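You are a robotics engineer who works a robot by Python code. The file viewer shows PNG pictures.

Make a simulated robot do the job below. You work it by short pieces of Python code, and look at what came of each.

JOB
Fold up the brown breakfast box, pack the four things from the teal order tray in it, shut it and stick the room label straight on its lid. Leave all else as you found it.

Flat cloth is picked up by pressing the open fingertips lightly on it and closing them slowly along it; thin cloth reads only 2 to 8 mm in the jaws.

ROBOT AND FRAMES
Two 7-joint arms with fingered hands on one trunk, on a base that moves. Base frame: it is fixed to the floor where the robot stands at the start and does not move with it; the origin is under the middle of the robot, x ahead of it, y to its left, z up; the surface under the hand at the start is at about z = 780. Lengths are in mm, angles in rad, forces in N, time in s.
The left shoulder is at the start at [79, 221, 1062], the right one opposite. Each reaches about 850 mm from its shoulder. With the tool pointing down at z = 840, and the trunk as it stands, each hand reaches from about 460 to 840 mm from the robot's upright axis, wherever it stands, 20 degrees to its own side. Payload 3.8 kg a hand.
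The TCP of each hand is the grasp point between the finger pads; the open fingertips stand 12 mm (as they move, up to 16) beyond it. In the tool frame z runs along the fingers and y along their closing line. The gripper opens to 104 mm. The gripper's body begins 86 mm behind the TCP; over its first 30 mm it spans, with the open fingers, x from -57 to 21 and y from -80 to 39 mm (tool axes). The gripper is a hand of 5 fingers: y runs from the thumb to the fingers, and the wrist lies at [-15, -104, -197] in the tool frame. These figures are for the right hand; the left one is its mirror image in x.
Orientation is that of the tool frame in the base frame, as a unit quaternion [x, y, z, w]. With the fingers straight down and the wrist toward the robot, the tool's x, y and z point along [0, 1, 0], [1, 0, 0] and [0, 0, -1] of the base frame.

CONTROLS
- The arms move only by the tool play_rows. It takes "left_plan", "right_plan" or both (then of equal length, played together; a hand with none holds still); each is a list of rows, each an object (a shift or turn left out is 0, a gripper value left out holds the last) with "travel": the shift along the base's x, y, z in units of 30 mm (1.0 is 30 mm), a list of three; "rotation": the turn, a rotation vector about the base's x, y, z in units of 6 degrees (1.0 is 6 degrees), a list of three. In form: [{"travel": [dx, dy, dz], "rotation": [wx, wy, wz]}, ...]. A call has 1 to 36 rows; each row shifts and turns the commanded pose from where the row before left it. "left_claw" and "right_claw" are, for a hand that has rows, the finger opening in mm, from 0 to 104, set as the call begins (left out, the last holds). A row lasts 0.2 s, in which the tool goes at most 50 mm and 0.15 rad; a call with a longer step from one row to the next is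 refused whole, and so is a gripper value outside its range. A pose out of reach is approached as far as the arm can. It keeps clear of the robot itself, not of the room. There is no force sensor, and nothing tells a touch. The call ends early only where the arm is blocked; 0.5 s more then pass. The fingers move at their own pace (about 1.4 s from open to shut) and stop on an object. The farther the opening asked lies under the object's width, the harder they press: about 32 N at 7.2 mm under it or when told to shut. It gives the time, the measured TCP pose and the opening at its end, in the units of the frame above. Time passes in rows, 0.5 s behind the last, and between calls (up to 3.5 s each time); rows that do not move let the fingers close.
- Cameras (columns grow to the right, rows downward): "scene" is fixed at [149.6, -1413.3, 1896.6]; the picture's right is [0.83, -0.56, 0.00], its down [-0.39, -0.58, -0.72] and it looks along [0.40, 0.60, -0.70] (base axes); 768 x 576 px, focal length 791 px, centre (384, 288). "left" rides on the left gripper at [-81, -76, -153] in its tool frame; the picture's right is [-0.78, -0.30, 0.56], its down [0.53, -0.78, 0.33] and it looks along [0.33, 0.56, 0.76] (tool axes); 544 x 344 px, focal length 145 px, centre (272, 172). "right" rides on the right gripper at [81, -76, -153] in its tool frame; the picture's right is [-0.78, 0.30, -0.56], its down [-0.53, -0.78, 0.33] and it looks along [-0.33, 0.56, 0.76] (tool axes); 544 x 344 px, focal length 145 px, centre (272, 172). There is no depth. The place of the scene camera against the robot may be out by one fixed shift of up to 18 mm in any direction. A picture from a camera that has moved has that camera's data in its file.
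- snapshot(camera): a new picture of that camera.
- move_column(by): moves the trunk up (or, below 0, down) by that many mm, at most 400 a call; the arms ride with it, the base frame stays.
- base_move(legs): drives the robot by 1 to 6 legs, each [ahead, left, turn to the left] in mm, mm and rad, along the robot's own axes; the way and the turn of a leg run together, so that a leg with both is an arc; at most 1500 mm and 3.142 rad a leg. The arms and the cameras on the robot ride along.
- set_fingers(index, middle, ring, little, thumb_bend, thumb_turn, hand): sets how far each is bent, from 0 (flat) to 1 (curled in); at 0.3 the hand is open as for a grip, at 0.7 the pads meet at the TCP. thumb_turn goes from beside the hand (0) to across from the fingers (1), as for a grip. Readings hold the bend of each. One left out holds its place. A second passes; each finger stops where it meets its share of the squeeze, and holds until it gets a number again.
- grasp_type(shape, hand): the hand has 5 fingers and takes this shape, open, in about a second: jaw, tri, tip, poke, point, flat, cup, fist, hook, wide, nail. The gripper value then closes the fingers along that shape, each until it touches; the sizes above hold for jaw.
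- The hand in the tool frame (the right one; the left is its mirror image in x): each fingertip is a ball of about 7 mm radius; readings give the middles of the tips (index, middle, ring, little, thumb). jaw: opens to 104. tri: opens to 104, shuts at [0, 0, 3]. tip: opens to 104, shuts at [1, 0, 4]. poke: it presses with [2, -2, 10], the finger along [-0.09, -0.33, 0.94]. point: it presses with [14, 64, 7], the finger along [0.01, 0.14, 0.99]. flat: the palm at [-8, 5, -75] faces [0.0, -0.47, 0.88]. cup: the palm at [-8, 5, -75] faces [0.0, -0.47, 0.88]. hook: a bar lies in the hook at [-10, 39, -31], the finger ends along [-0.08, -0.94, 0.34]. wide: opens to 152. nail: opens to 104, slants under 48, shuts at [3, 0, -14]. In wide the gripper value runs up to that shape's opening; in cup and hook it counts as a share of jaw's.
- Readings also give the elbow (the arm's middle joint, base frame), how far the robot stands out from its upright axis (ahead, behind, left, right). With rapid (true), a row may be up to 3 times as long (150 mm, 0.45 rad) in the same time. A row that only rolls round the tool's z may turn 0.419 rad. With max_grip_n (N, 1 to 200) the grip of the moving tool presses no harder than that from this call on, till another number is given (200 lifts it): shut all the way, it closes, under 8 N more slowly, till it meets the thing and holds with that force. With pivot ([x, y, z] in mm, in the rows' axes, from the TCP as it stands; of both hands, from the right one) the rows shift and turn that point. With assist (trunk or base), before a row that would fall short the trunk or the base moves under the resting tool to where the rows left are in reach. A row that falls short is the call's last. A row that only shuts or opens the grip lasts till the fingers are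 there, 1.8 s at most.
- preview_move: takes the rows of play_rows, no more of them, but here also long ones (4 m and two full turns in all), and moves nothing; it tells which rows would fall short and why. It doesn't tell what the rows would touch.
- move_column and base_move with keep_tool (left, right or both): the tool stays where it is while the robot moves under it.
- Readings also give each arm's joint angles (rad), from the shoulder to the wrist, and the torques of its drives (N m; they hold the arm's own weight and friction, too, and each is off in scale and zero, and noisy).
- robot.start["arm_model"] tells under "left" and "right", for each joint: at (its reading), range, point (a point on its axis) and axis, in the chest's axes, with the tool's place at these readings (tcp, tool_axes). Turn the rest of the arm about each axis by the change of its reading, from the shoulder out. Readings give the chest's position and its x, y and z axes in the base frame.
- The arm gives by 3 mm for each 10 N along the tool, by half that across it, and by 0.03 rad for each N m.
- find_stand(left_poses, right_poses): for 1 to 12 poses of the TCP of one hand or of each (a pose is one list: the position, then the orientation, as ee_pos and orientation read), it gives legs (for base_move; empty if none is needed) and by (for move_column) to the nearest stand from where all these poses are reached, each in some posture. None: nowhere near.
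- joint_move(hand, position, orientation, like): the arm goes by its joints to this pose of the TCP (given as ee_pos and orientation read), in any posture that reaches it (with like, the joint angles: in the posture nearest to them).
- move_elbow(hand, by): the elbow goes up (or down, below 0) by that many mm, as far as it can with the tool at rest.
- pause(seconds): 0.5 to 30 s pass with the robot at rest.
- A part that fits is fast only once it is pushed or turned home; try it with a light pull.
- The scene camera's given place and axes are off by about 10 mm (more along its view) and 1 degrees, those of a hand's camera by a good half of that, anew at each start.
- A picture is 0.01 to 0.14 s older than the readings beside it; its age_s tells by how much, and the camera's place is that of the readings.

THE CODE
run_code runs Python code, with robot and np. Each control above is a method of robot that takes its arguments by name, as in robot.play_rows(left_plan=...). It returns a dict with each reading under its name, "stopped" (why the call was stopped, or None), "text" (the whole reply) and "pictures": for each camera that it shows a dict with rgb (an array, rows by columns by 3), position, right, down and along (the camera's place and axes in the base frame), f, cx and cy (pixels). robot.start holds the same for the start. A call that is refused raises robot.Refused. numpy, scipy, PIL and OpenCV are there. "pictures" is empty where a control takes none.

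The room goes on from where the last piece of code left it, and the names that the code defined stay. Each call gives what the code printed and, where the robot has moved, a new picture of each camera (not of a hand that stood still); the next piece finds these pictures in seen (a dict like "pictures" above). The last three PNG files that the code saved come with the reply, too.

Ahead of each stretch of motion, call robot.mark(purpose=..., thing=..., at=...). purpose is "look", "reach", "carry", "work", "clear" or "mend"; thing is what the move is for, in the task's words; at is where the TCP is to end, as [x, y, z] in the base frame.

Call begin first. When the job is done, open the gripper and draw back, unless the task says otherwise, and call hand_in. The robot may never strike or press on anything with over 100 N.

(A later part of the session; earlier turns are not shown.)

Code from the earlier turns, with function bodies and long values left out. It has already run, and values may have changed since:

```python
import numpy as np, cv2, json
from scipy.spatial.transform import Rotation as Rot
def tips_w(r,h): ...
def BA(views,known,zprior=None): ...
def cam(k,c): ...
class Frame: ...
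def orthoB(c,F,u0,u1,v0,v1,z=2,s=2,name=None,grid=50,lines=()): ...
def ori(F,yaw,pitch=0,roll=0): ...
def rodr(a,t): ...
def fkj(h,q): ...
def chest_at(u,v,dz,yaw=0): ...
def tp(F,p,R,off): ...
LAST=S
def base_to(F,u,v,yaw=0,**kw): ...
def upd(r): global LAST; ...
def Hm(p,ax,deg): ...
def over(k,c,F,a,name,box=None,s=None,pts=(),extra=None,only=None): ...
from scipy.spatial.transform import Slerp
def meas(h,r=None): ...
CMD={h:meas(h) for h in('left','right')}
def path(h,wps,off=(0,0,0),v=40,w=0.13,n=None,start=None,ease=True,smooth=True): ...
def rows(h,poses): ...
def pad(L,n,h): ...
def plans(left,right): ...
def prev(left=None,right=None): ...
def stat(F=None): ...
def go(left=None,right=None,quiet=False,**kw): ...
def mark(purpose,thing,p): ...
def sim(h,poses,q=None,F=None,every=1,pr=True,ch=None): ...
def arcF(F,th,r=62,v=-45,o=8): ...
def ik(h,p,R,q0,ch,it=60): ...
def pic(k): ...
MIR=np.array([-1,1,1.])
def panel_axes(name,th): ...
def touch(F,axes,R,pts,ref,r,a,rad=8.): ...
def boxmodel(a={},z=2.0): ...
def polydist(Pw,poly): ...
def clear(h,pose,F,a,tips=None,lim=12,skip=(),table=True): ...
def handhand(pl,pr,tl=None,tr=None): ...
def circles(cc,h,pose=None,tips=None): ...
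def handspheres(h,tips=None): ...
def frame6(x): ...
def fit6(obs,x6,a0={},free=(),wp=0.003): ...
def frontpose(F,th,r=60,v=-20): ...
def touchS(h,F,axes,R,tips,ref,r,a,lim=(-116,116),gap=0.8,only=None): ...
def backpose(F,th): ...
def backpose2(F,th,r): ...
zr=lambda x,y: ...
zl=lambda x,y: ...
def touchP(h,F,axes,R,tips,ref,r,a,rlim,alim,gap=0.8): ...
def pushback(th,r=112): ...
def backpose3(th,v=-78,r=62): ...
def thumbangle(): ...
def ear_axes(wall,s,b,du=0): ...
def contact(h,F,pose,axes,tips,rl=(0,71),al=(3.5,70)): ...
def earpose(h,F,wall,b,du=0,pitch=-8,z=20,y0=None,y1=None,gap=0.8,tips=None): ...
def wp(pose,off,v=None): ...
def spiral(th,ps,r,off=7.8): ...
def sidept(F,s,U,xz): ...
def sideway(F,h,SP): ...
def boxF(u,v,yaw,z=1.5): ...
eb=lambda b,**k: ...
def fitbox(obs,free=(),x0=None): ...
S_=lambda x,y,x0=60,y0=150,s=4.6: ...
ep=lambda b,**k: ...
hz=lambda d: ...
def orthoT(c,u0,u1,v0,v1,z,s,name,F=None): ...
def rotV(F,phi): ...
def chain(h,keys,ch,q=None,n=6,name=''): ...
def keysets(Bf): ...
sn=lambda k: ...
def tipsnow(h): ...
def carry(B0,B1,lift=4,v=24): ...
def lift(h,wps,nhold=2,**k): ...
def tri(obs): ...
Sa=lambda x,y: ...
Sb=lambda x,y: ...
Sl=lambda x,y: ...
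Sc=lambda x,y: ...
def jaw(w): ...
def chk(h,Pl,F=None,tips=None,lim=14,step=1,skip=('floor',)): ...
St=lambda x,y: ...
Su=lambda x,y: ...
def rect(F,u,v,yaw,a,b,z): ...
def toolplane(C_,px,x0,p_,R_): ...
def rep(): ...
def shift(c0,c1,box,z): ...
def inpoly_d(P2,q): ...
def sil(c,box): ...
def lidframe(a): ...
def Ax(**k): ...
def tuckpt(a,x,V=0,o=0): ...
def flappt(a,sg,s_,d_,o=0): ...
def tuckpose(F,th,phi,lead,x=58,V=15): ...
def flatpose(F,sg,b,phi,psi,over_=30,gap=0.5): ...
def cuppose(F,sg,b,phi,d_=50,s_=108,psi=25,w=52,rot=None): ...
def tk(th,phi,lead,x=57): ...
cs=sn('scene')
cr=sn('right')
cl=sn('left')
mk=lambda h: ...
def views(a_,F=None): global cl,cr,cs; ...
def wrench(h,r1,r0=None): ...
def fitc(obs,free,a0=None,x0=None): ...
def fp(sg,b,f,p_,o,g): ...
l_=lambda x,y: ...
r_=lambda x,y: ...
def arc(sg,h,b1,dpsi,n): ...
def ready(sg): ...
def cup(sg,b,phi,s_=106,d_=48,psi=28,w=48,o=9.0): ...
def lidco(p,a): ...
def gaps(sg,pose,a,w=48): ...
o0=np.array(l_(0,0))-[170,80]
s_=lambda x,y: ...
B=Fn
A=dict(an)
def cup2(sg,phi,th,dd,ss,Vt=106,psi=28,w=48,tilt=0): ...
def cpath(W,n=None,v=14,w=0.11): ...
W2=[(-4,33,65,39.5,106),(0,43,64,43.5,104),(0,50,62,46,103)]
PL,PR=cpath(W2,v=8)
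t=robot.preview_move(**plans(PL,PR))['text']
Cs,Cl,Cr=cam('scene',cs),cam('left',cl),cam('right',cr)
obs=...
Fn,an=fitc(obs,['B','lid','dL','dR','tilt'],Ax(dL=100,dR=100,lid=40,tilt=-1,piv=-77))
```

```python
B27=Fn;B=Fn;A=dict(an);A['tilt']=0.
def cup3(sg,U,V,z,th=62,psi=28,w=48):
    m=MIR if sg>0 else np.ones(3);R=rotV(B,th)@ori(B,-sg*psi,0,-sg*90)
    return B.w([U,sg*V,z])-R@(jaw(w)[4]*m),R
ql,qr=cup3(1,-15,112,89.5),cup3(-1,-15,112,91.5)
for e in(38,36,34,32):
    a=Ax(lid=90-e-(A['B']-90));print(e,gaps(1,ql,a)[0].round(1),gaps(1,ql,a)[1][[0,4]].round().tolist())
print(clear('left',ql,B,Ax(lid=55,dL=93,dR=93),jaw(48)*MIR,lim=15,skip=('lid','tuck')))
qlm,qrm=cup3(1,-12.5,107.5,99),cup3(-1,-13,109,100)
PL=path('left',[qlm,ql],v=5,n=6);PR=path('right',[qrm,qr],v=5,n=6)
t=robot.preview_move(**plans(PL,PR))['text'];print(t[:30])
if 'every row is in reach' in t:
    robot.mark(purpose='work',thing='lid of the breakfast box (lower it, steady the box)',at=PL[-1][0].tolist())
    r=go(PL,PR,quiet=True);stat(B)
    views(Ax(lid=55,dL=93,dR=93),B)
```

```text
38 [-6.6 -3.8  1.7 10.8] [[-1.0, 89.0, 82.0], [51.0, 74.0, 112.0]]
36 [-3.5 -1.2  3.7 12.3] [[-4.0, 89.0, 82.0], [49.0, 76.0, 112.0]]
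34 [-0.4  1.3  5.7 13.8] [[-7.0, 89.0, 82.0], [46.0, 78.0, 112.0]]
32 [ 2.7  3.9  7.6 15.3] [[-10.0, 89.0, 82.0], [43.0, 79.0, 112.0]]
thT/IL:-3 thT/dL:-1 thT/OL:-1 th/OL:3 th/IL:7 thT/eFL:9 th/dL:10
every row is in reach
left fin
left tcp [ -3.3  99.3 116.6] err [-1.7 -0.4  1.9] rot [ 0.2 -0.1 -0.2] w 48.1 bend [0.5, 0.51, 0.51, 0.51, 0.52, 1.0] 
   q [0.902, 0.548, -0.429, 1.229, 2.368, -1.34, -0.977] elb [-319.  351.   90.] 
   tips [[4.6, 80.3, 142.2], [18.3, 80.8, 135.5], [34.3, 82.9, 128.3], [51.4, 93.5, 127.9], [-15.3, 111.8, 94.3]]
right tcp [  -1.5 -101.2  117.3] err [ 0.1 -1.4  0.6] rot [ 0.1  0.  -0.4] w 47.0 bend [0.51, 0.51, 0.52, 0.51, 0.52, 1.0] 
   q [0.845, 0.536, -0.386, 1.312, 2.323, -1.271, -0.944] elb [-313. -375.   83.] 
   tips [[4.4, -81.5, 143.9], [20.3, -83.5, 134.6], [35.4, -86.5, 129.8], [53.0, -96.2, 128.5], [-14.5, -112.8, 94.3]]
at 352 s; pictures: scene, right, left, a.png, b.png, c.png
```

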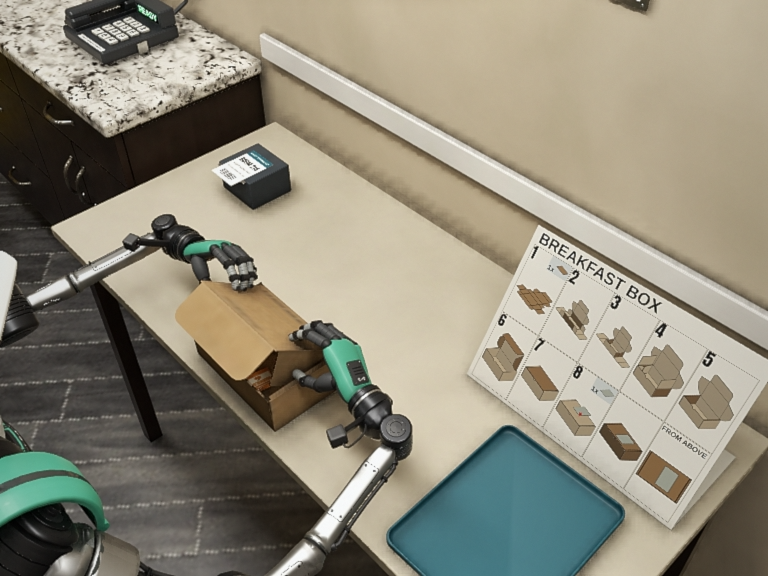

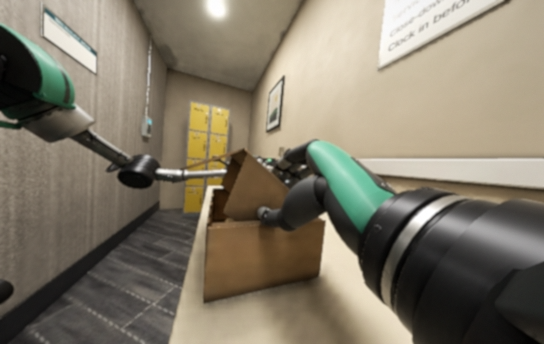

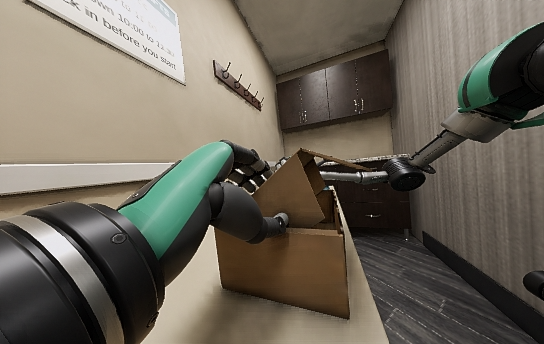

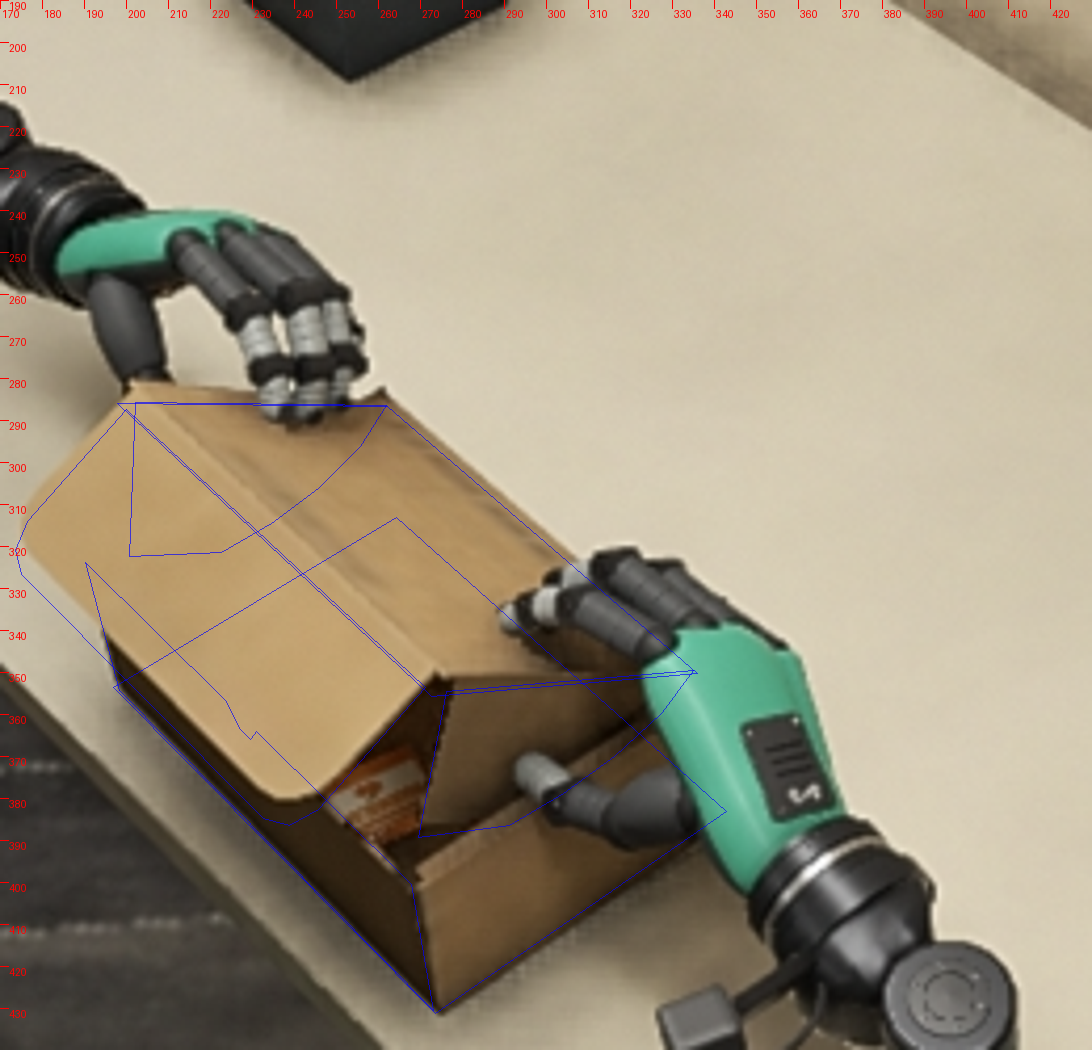

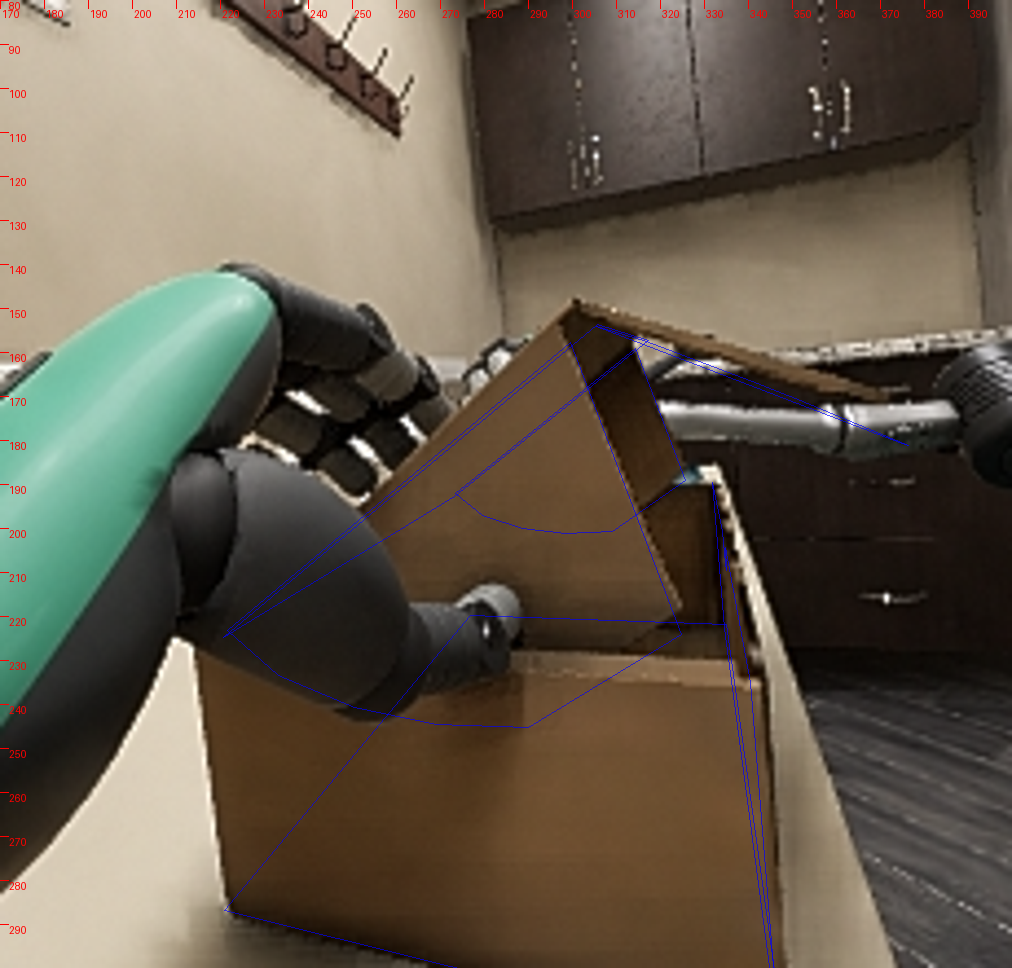

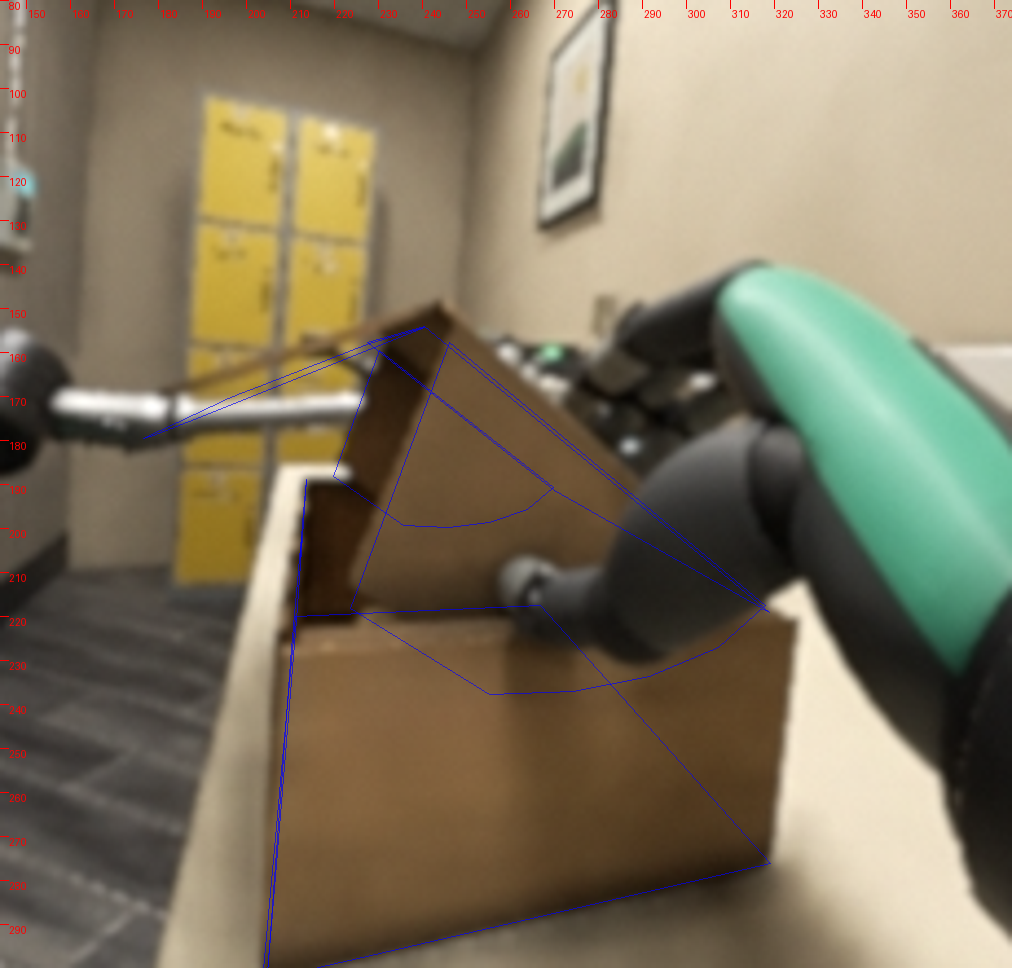

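```python
Cs,Cl,Cr=cam('scene',cs),cam('left',cl),cam('right',cr)
obs=[(Cs,'floor',3,s_(443,1015)),(Cs,'floor',0,s_(120,688)),(Cs,'OR',1,s_(420,890)),(Cs,'lid',1,s_(128,385)),(Cs,'lid',2,s_(437,676)),
(Cl,'dL',5,l_(682,608)),(Cl,'lid',1,l_(576,301)),(Cl,'floor',1,l_(227,908)),(Cl,'OL',1,l_(762,688)),(Cr,'dR',5,r_(348,585)),(Cr,'lid',2,r_(441,303)),(Cr,'OR',2,r_(797,622)),(Cr,'OR',1,r_(277,650)),(Cr,'floor',2,r_(770,863)),(Cl,'tuck',3,l_(878,398)),(Cr,'tuck',4,r_(163,388))]
Fn,an=fitc(obs,['B','lid','dL','dR','tuck'],Ax(dL=95,dR=95,lid=52))
B28=Fn;B=Fn;A=dict(an)
def ea(e,th,**k): return Ax(lid=90-e-(A['B']-90),tuck=th,**k)
print('e',180-A['B']-A['lid'])
from scipy.optimize import brentq
def tkpose(e,th,x,V=10,w=52,gf=0,gt=0):
    a=ea(e,th);h,s,n=lidframe(a);tb=tuckpt(a,x,V,7.75+gt);J=jaw(w);f=(J[0]+J[1])/2;d=f-J[4];L=np.hypot(d[1],d[2])
    fp=lambda ss:h+s*ss-n*(7.75+gf)+[0,V,0]
    ss=brentq(lambda z:np.linalg.norm(fp(z)-tb)-L,60,150);v=fp(ss)-tb
    pit=np.degrees(np.arctan2(v[2],v[0])+np.arctan2(d[2],d[1]));R=ori(B,0,pit)
    return (B.w(tb)-R@J[4],R),ss,pit
for e,th,x in[(37.5,62,40),(36.5,80,45),(35,95,48),(33,110,50),(29,110,50),(25,105,50)]:
    q,ss,pit=tkpose(e,th,x);a=ea(e,th);print(e,th,x,round(ss),round(pit,1),B.l(q[0]).round(),'tip',tuckpt(a,77).round(1),clear('right',q,B,a,jaw(52),lim=12))
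q0,_,_=tkpose(37.5,62,40,gf=5,gt=5)
p1,R1=CMD['right']
sl=Slerp([0,1],Rot.from_matrix([R1,q0[1]]));print(np.degrees((Rot.from_matrix(q0[1]@R1.T)).magnitude()))
PR=path('right',[(p1+B.R@[0,-15,16],R1,14),(B.w([-12,-122,175]),sl(0.25).as_matrix()),(B.w([-35,-85,212]),sl(0.6).as_matrix()),(B.w([-49,-15,200]),sl(0.93).as_matrix()),(q0[0],q0[1],18)],v=38)
print(len(PR));sim('right',PR,every=2)
for i,q in enumerate(PR): print(i,B.l(q[0]).round(),clear('right',q,B,ea(38,62),jaw(52),lim=12))
print(robot.preview_move(**plans(None,PR))['text'][:200])
```

```text
u v yaw [ 103.  -158.6   -0.9] {'B': np.float64(91.4), 'lid': np.float64(51.5), 'dL': np.float64(91.1), 'dR': np.float64(91.0), 'tuck': np.float64(62.5)} res [2.  1.5 1.9 0.7 0.8 0.6 1.5 1.  1.1 0.7 1.2 0.3 1.7 1.2 3.3 2.5]
e 37.09794086510307
37.5 62 40 123 0.4 [-51.  10. 169.] tip [-114.2    0.   143.4] thT/tuck:-1 midT/lid:-0 idxT/lid:-0 ringT/lid:4 th/tuck:11
36.5 80 45 123 14.9 [-52.  10. 159.] tip [-101.5    0.   120.2] thT/tuck:-1 idxT/lid:0 midT/lid:0 ringT/lid:3 th/tuck:10 litT/lid:12
35 95 48 119 24.6 [-50.  10. 148.] tip [-86.5   0.  103.3] thT/tuck:-1 midT/lid:-0 idxT/lid:-0 ringT/lid:3 th/tuck:9 litT/lid:10 idx/lid:11
33 110 50 108 28.6 [-42.  10. 137.] tip [-68.2   0.   90.6] thT/tuck:-1 idxT/lid:-0 midT/lid:-0 ringT/lid:3 th/tuck:7 litT/lid:9 idx/lid:11
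29 110 50 108 32.6 [-45.  10. 128.] tip [-68.3   0.   80.6] thT/tuck:-1 idxT/lid:0 midT/lid:0 ringT/lid:3 th/tuck:7 litT/lid:9 idx/lid:11
25 105 50 113 37.8 [-53.  10. 122.] tip [-74.4   0.   71.5] thT/tuck:-1 idxT/lid:0 midT/lid:0 ringT/lid:3 thT/F:7 th/tuck:8 litT/lid:9 idx/lid:11
94.10127177918712
17
1 0.0 [ 0.85  0.53 -0.37  1.3   2.31 -1.29 -0.94] mg 0.55 j 5 elb [-214. -525.   83.] wr [ 111. -487.  116.]
3 0.0 [ 0.82  0.61 -0.33  1.45  2.25 -1.2  -0.8 ] mg 0.61 j 5 elb [-227. -547.   89.] wr [  92. -500.  154.]
5 0.0 [ 0.79  0.8  -0.34  1.73  2.08 -0.96 -0.48] mg 0.78 j 4 elb [-250. -589.  113.] wr [  48. -495.  218.]
7 0.0 [ 0.89  0.98 -0.45  1.95  1.8  -0.81 -0.03] mg 0.56 j 4 elb [-257. -623.  158.] wr [   7. -467.  277.]
9 0.0 [ 1.13  1.03 -0.63  2.11  1.4  -0.9   0.51] mg 0.41 j 4 elb [-239. -628.  193.] wr [ -28. -416.  330.]
11 0.0 [ 1.34  0.9  -0.77  2.17  1.11 -1.21  0.87] mg 0.34 j 4 elb [-197. -602.  207.] wr [ -52. -351.  362.]
13 0.0 [ 1.54  0.67 -0.96  2.13  0.94 -1.55  1.11] mg 0.39 j 4 elb [-144. -549.  228.] wr [ -64. -269.  381.]
15 0.0 [ 1.68  0.47 -1.12  2.01  0.89 -1.77  1.27] mg 0.24 j 6 elb [-111. -495.  256.] wr [ -66. -196.  384.]
17 0.0 [ 1.74  0.39 -1.24  1.95  0.88 -1.8   1.36] mg 0.2 j 6 elb [-102. -472.  266.] wr [ -66. -161.  367.]
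0 [  -1. -105.  121.] idxT/lid:1 thT/OR:2 thT/dR:3 thT/IR:3 midT/lid:4 ringT/lid:9 th/OR:11 idx/lid:12
1 [  -1. -114.  131.] idxT/lid:9 midT/lid:12 thT/dR:12
2 [  -2. -118.  143.] 
3 [  -6. -121.  157.] 
4 [ -10. -122.  170.] 
5 [ -14. -121.  181.] 
6 [ -19. -116.  192.] 
7 [ -25. -107.  202.] thT/lid:9
8 [-30. -97. 209.] 
9 [-35. -86. 212.] 
10 [-39. -73. 211.] 
11 [-42. -56. 209.] 
12 [-45. -38. 206.] 
13 [-48. -21. 202.] 
14 [-50.  -7. 196.] 
15 [-52.   4. 182.] thT/tuck:9 midT/lid:11 idxT/lid:11
16 [-53.  10. 175.] thT/tuck:3 idxT/lid:4 midT/lid:4 ringT/lid:8
every row is in reach
right fingertips at the last pose, as now bent (base frame): [[465.0, -520.0, 953.0], [466.0, -538.0, 954.0], [469.0, -554.0, 958.0], [473.0, -569.0, 970.0], [405.0, -535.0, 952.
at 352 s; pictures: scene
```

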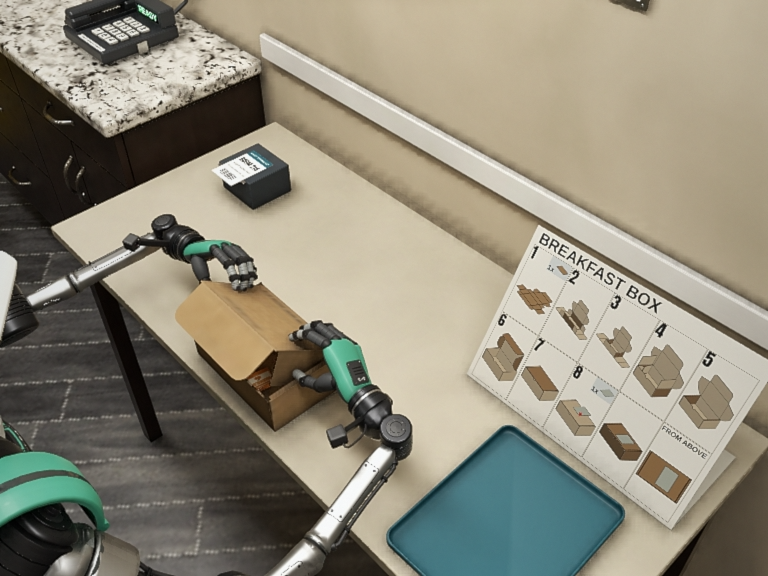

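```python
q0,_,_=tkpose(37.5,62,40,gf=6,gt=6)
PR=path('right',[(p1+B.R@[0,-15,16],R1,16),(B.w([-12,-126,180]),sl(0.25).as_matrix()),(B.w([-35,-88,219]),sl(0.6).as_matrix()),(B.w([-49,-15,204]),sl(0.93).as_matrix()),(q0[0],q0[1],20)],v=40)
TK=[tkpose(*z)[0] for z in[(37.5,62,40),(36.5,80,45),(35,95,48),(33,110,50),(29,110,50),(25,105,50)]]
PT=path('right',TK,v=10,start=PR[-1])
sim('right',PR+PT,every=4)
t=robot.preview_move(**plans(None,(PR+PT)[:36]))['text'];print(len(PR),len(PT),t[:30])
if 'every row is in reach' in t:
    robot.mark(purpose='reach',thing='tuck flap of the breakfast box lid',at=PR[-1][0].tolist())
    r=go(None,PR,quiet=True,right_claw=52);stat(B)
    views(ea(37.5,62),B)
```

```text
1 0.0 [ 0.85  0.53 -0.37  1.3   2.32 -1.29 -0.93] mg 0.55 j 5 elb [-214. -525.   83.] wr [ 111. -487.  117.]
5 0.0 [ 0.8   0.82 -0.34  1.74  2.07 -0.96 -0.45] mg 0.77 j 4 elb [-251. -593.  118.] wr [  45. -498.  227.]
9 0.0 [ 1.15  1.03 -0.62  2.1   1.42 -0.92  0.51] mg 0.41 j 4 elb [-239. -629.  196.] wr [ -28. -418.  337.]
13 0.0 [ 1.55  0.68 -0.96  2.12  0.95 -1.55  1.11] mg 0.39 j 4 elb [-144. -551.  232.] wr [ -64. -271.  386.]
17 0.0 [ 1.75  0.4  -1.24  1.95  0.88 -1.8   1.37] mg 0.21 j 6 elb [-102. -473.  269.] wr [ -68. -161.  367.]
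21 0.0 [ 1.79  0.45 -1.45  2.12  0.63 -1.73  1.55] mg 0.28 j 6 elb [-107. -487.  276.] wr [-111. -160.  311.]
25 0.0 [ 1.76  0.44 -1.7   2.21  0.2  -1.76  1.73] mg 0.25 j 6 elb [-107. -485.  261.] wr [-145. -160.  226.]
26 0.0 [ 1.76  0.43 -1.73  2.22  0.14 -1.78  1.75] mg 0.23 j 6 elb [-106. -483.  257.] wr [-153. -159.  215.]
17 9 every row is in reach
right fi
left tcp [ -1.4  99.4 119.2] err [-0.1 -0.8  4.5] rot [-0.  -0.  -0.2] w 47.4 bend [0.52, 0.51, 0.51, 0.51, 0.51, 1.0] 
   q [0.904, 0.548, -0.428, 1.229, 2.37, -1.339, -0.972] elb [-319.  351.   91.] 
   tips [[5.2, 81.2, 144.6], [20.2, 81.2, 136.3], [36.3, 83.1, 130.9], [53.4, 93.8, 130.4], [-14.6, 111.3, 93.1]]
right tcp [-56.8   8.8 176.4] err [-3.3 -1.2  0.3] rot [-0.2  0.1  0.1] w 52.7 bend [0.5, 0.5, 0.5, 0.5, 0.49, 1.0] 
   q [1.691, 0.379, -1.189, 1.962, 0.838, -1.847, 1.337] elb [-202. -313.  254.] 
   tips [[-23.5, 14.9, 174.6], [-24.1, -2.7, 174.5], [-24.8, -18.2, 178.4], [-21.3, -33.2, 191.0], [-91.0, 9.0, 171.6]]
at 355 s; pictures: scene, right, a.png, b.png, c.png
```

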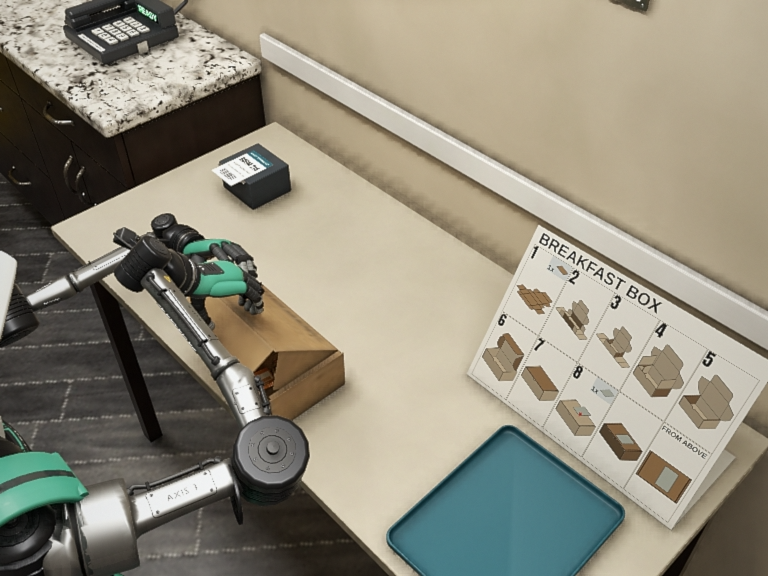

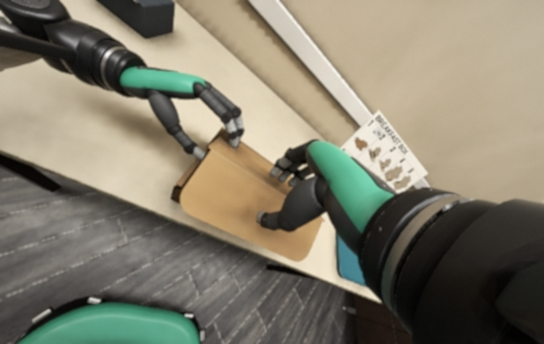

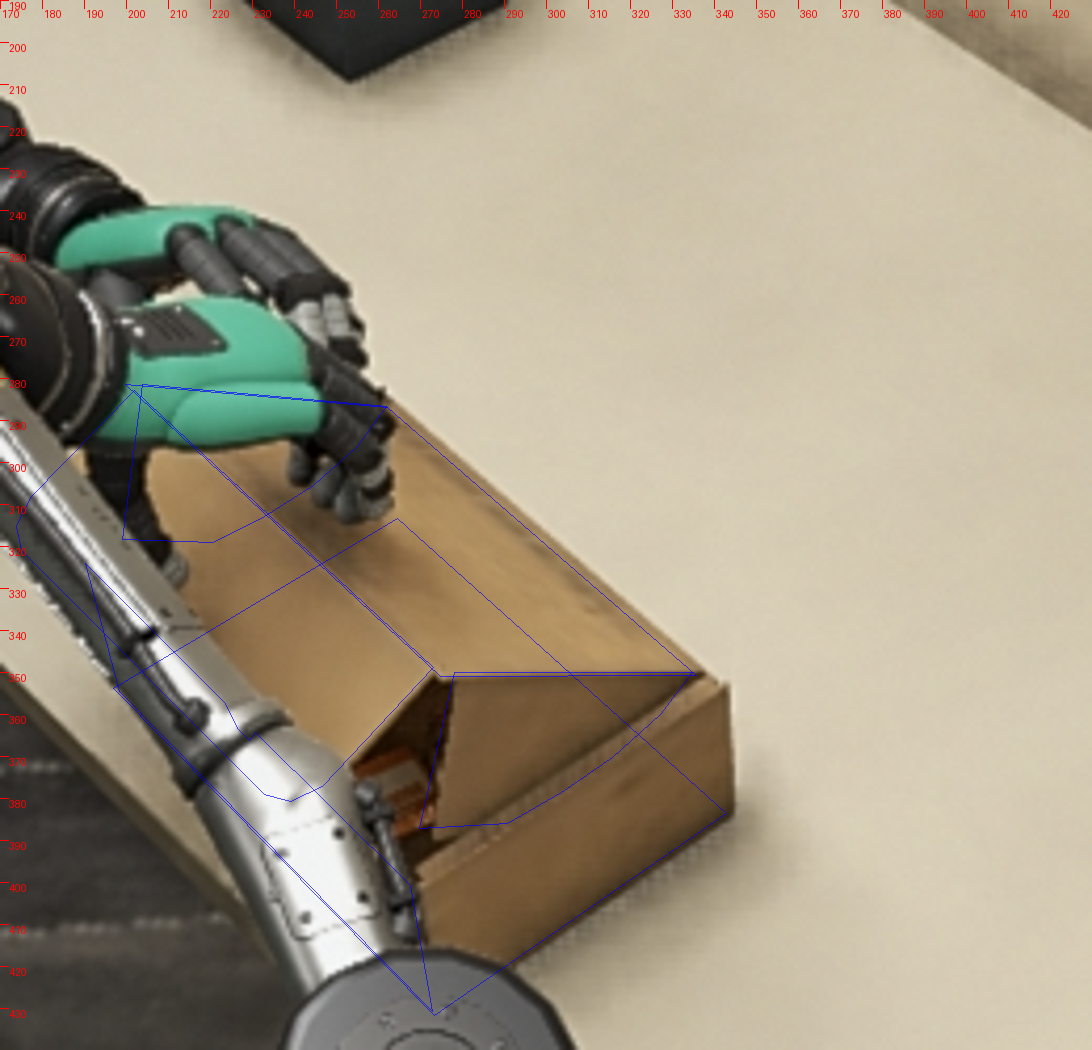

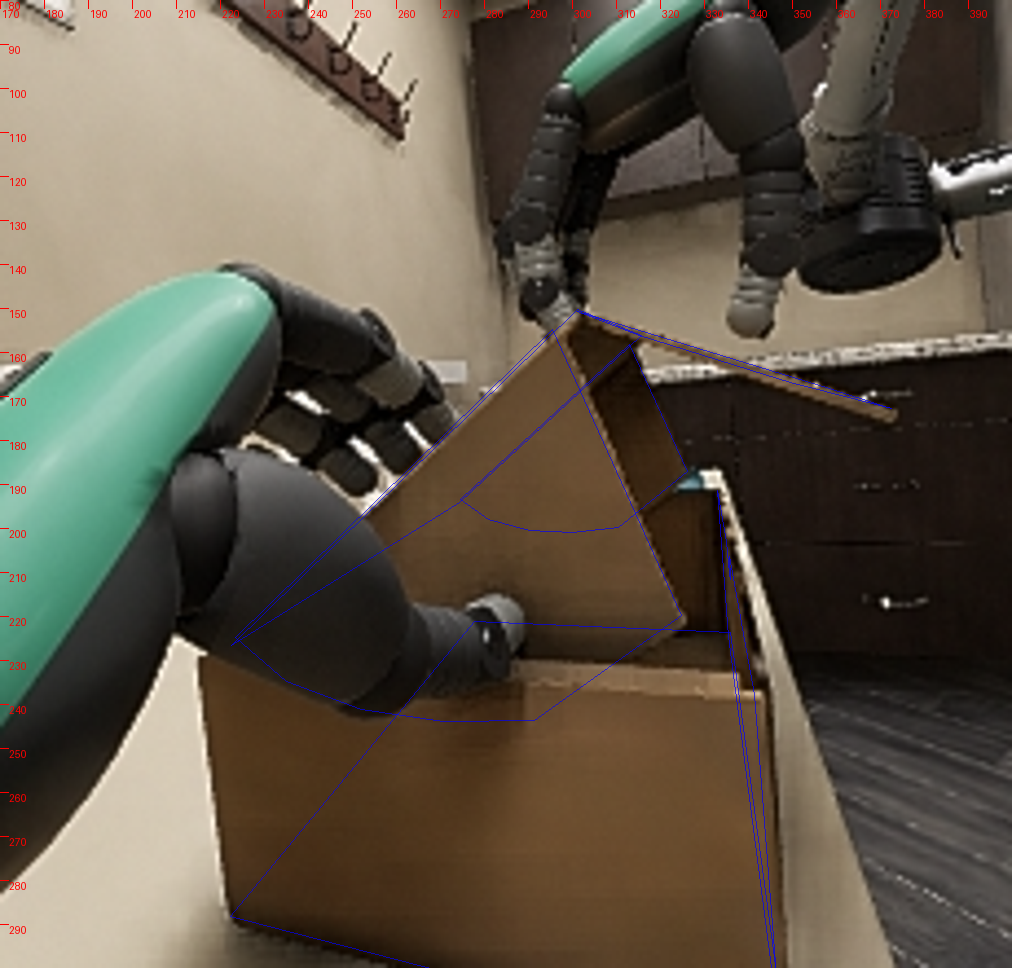

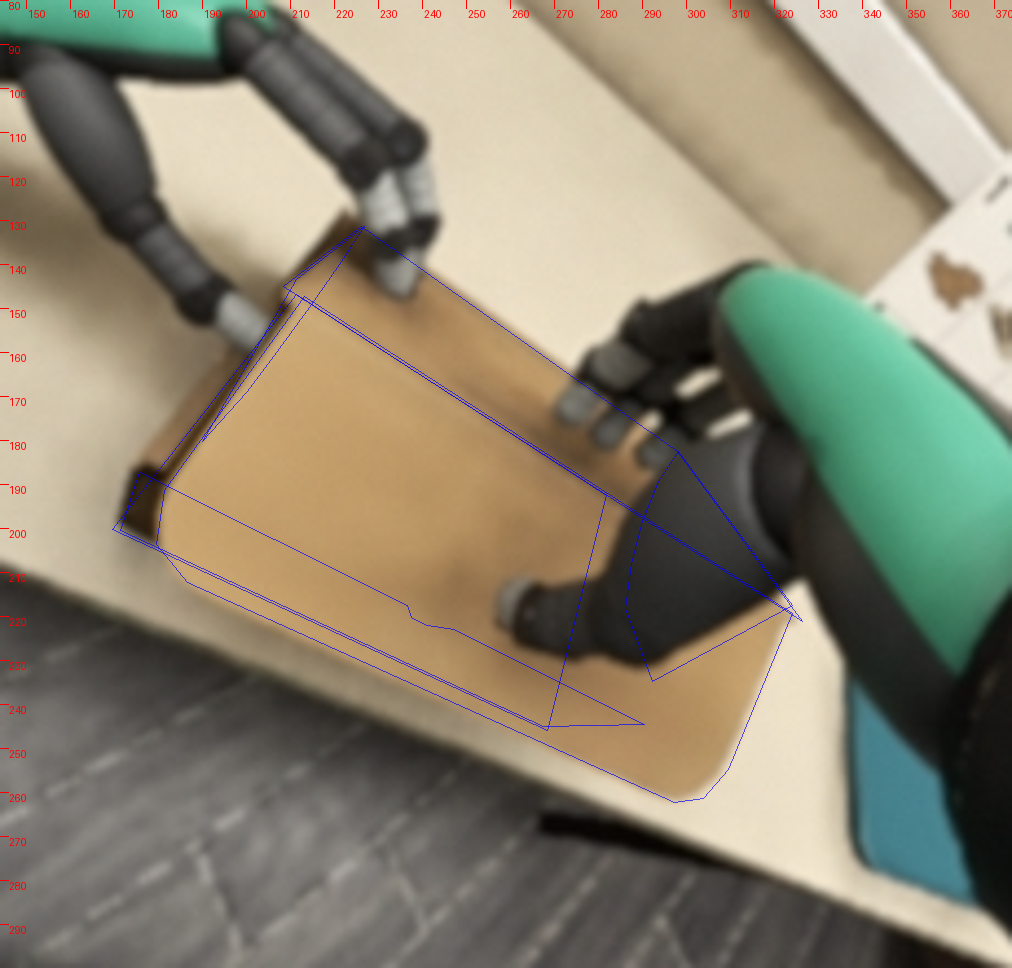

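```python
TK=[tkpose(*z)[0] for z in[(37,63,40),(36.2,80,45),(35,95,48),(33,110,50)]]
PT=path('right',TK,v=8,w=0.09)
PL=pad(path('left',[(CMD['left'][0]+[0,0,-2],CMD['left'][1])],n=2),len(PT),'left')
print(len(PT),len(PL))
t=robot.preview_move(**plans(PL,PT))['text'];print(t[:30])
if 'every row is in reach' in t:
    robot.mark(purpose='work',thing='tuck flap of the breakfast box lid (bend it in)',at=PT[-1][0].tolist())
    r=go(PL,PT,quiet=True);stat(B)
    views(ea(33,106),B)
```

```text
9 9
every row is in reach
left fin
left tcp [ -2.6  99.2 114.8] err [-1.3 -1.   2.1] rot [ 0.2 -0.1 -0.2] w 34.3 bend [0.57, 0.56, 0.57, 0.58, 0.57, 1.0] 
   q [0.901, 0.546, -0.429, 1.216, 2.367, -1.347, -0.984] elb [-314.  350.   96.] 
   tips [[1.2, 84.4, 134.4], [16.8, 83.5, 127.8], [31.9, 88.2, 119.6], [48.6, 97.9, 119.0], [-13.2, 108.1, 94.9]]
right tcp [-44.5   7.9 137.8] err [-2.5 -2.1  1. ] rot [-0.4  0.1  0.3] w 52.1 bend [0.5, 0.5, 0.5, 0.5, 0.5, 1.0] 
   q [1.637, 0.456, -1.473, 2.175, 0.291, -1.752, 1.529] elb [-210. -332.  232.] 
   tips [[-13.5, 14.3, 150.0], [-13.9, -3.3, 149.7], [-16.1, -18.8, 153.0], [-18.1, -33.8, 166.0], [-73.0, 5.0, 119.0]]
at 358 s; pictures: scene, right, left, a.png, b.png, c.png
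```

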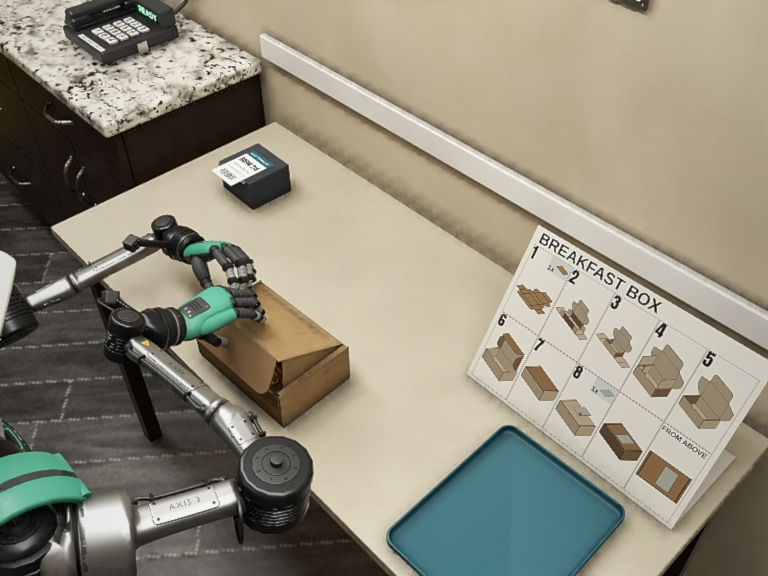

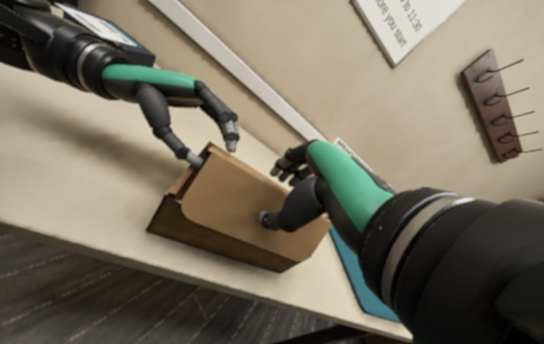

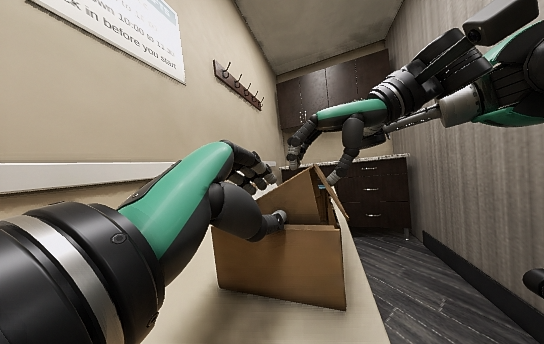

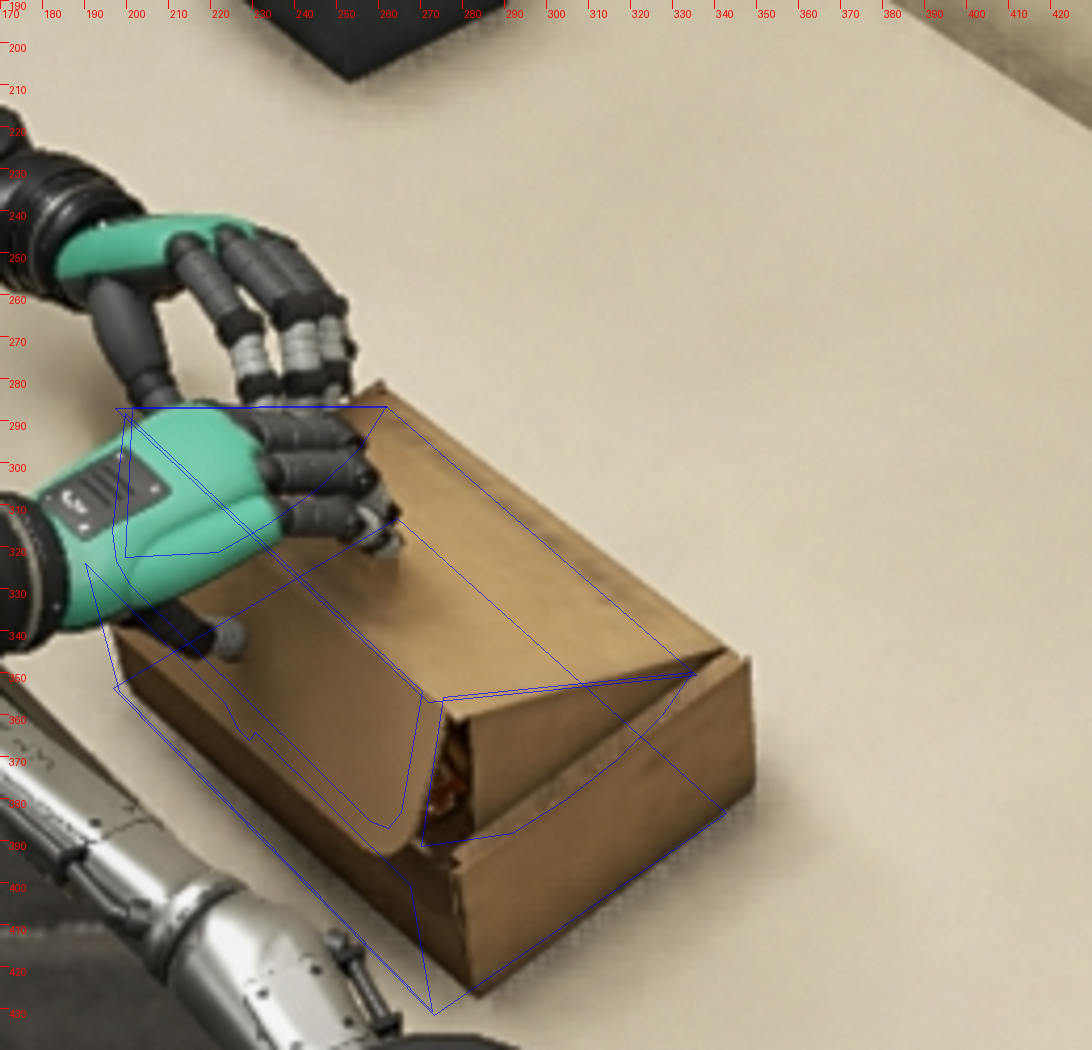

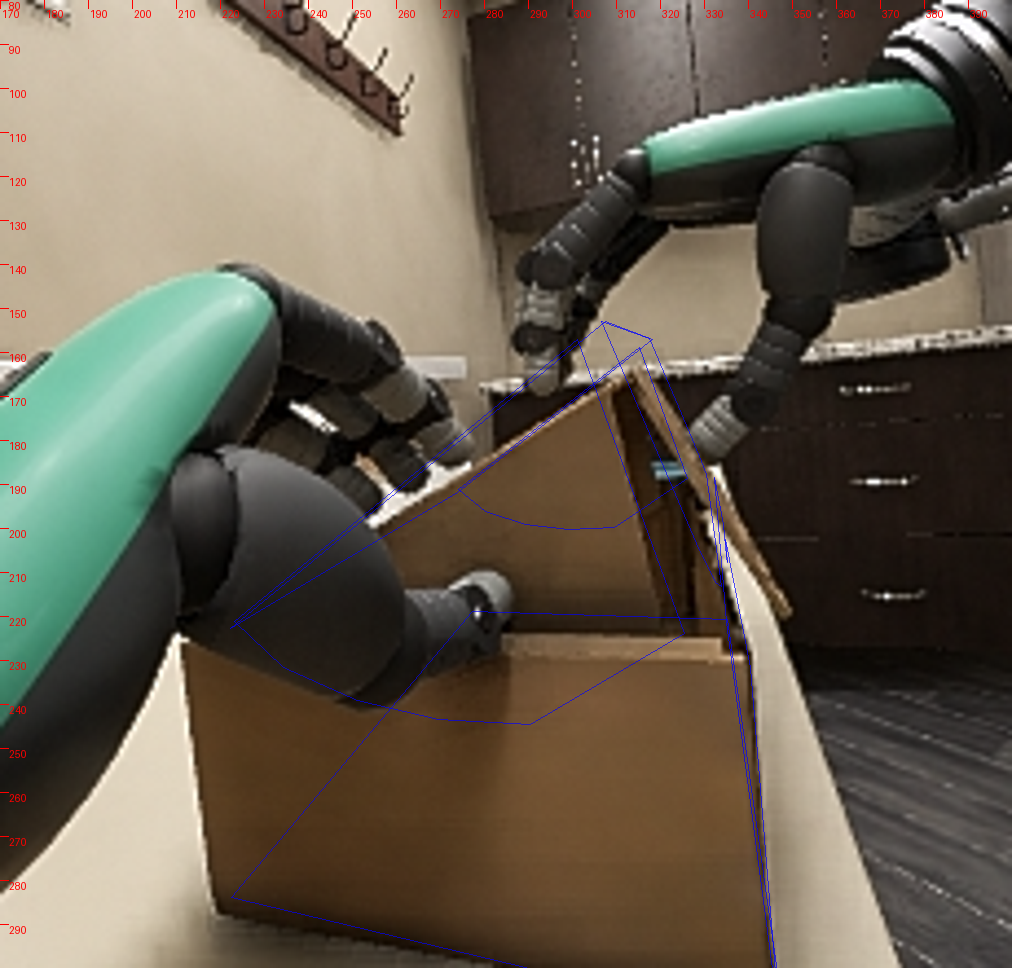

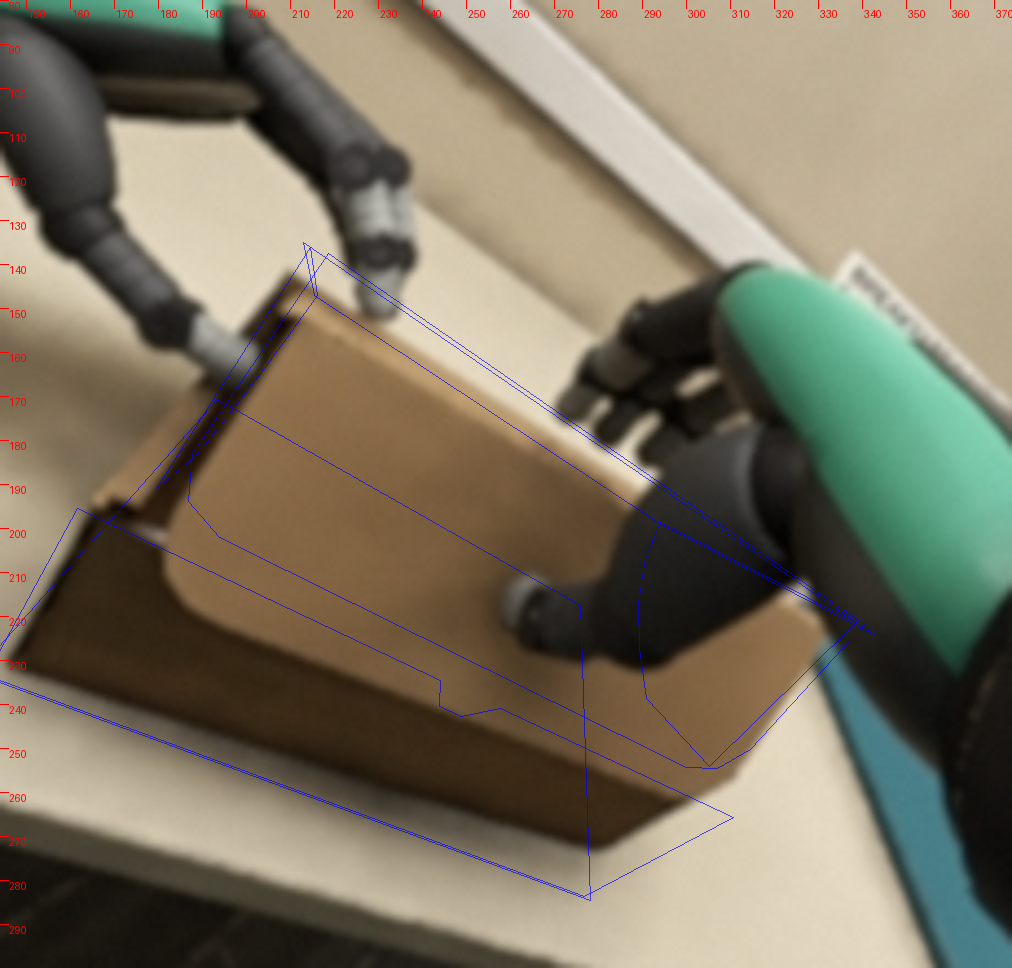

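```python
Cs,Cl,Cr=cam('scene',cs),cam('left',cl),cam('right',cr)
obs=[(Cs,'floor',3,s_(478,1000)),(Cs,'floor',2,s_(756,790)),(Cs,'OR',2,s_(750,660)),(Cs,'OR',1,s_(456,872)),(Cs,'lid',2,s_(452,722)),(Cs,'lid',3,s_(728,648)),(Cs,'lid',0,s_(385,393)),(Cs,'tuck',(3,4),s_(300,788)),
(Cl,'lid',1,l_(622,370)),(Cl,'floor',1,l_(217,910)),(Cl,'OL',1,l_(748,657)),(Cl,'OL',2,l_(180,647)),(Cl,'tuck',3,l_(791,614)),(Cr,'floor',0,r_(2,665)),(Cr,'floor',3,r_(597,852)),(Cr,'OL',1,r_(92,500)),(Cr,'tuck',(3,4),r_(250,638)),(Cr,'tuck',(3,4),r_(660,800)),(Cr,'tuck',0,r_(295,315))]
Fn,an=fitc(obs,['B','lid','tuck','tilt'],ea(27,90))
print('e',180-an['B']-an['lid'],'tip',tuckpt(an,77).round(1))
views(an,Fn);stat(Fn)
print(LAST['text'] if 'text' in LAST else LAST.keys())
```

```text
u v yaw [ 113.7 -158.8    2.4] {'B': np.float64(91.7), 'lid': np.float64(61.8), 'tuck': np.float64(89.2), 'tilt': np.float64(0.1)} res [0.6 1.5 1.4 0.2 1.1 1.7 1.5 1.3 1.8 1.  3.2 0.6 0.3 1.  1.1 1.1 0.1 0.9 2.5]
e 26.533729777856152 tip [-94.9   0.   82.6]
left tcp [ -7.5  99.8 114.8] err [-1.4 -0.9  2.1] rot [ 0.2 -0.1 -0.2] w 34.3 bend [0.57, 0.56, 0.57, 0.58, 0.57, 1.0] 
   q [0.901, 0.546, -0.429, 1.216, 2.367, -1.347, -0.984] elb [-304.  368.   96.] 
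   tips [[-4.5, 84.7, 134.4], [11.0, 83.0, 127.8], [26.3, 86.8, 119.6], [43.5, 95.5, 119.0], [-17.5, 109.3, 94.9]]
right tcp [-54.5  11.1 137.8] err [-2.6 -1.9  1. ] rot [-0.4  0.1  0.3] w 52.1 bend [0.5, 0.5, 0.5, 0.5, 0.5, 1.0] 
   q [1.637, 0.456, -1.473, 2.175, 0.291, -1.752, 1.529] elb [-239. -319.  232.] 
   tips [[-23.3, 15.6, 150.0], [-24.7, -1.9, 149.7], [-27.7, -17.2, 153.0], [-30.6, -32.1, 166.0], [-83.2, 9.7, 119.0]]
time_s: 357.8
left_ee_pos: [471.8, -435.1, 896.3]
left_orientation: [0.822, 0.182, -0.171, 0.511]
left_gripper_width: 34.3
left_shape: jaw
left_bend: [0.57, 0.56, 0.57, 0.58, 0.57, 1.0]
left_fingertips: [[-5.8, 23.9, 4.0], [11.1, 25.6, 4.1], [28.3, 23.2, 0.1], [43.3, 25.0, -11.9], [0.0, -24.1, 2.8]]
left_joint angles: [0.901, 0.546, -0.429, 1.216, 2.367, -1.347, -0.984]
left_joint torques: [15.68, 3.6, 1.07, 5.46, 0.34, -0.41, -0.2]
left_elbow: [128.2, -230.3, 877.9]
right_ee_pos: [443.1, -531.3, 919.3]
right_orientation: [0.633, 0.734, 0.184, 0.163]
right_gripper_width: 52.1
right_shape: jaw
right_bend: [0.5, 0.5, 0.5, 0.5, 0.5, 1.0]
right_fingertips: [[6.1, 33.1, 4.0], [-11.5, 32.4, 4.1], [-27.0, 32.0, 0.2], [-42.1, 36.3, -12.1], [-2.7, -34.1, 2.9]]
right_joint angles: [1.637, 0.456, -1.473, 2.175, 0.291, -1.752, 1.529]
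right_joint torques: [12.18, -1.25, 6.59, 0.04, -1.19, 0.61, 0.31]
right_elbow: [326.8, -890.8, 1013.6]
left joints allow a turn about the tool's z of: [0.698, -3.491]
right joints allow a turn about the tool's z of: [0.349, -4.538]
trunk travel left (down, up): [-147.0, 309.0]
robot x, y, heading: [-71.2, -629.3, 0.151]
stands out: [651.0, 387.0, 433.0, 381.0]
chest position: [-29.6, -622.6, 1070.4]
chest axes: [[0.9571, 0.154, -0.2453], [-0.1589, 0.9873, 0.0], [0.2422, 0.0389, 0.9694]]
at 358 s; pictures: a.png, b.png, c.png
```

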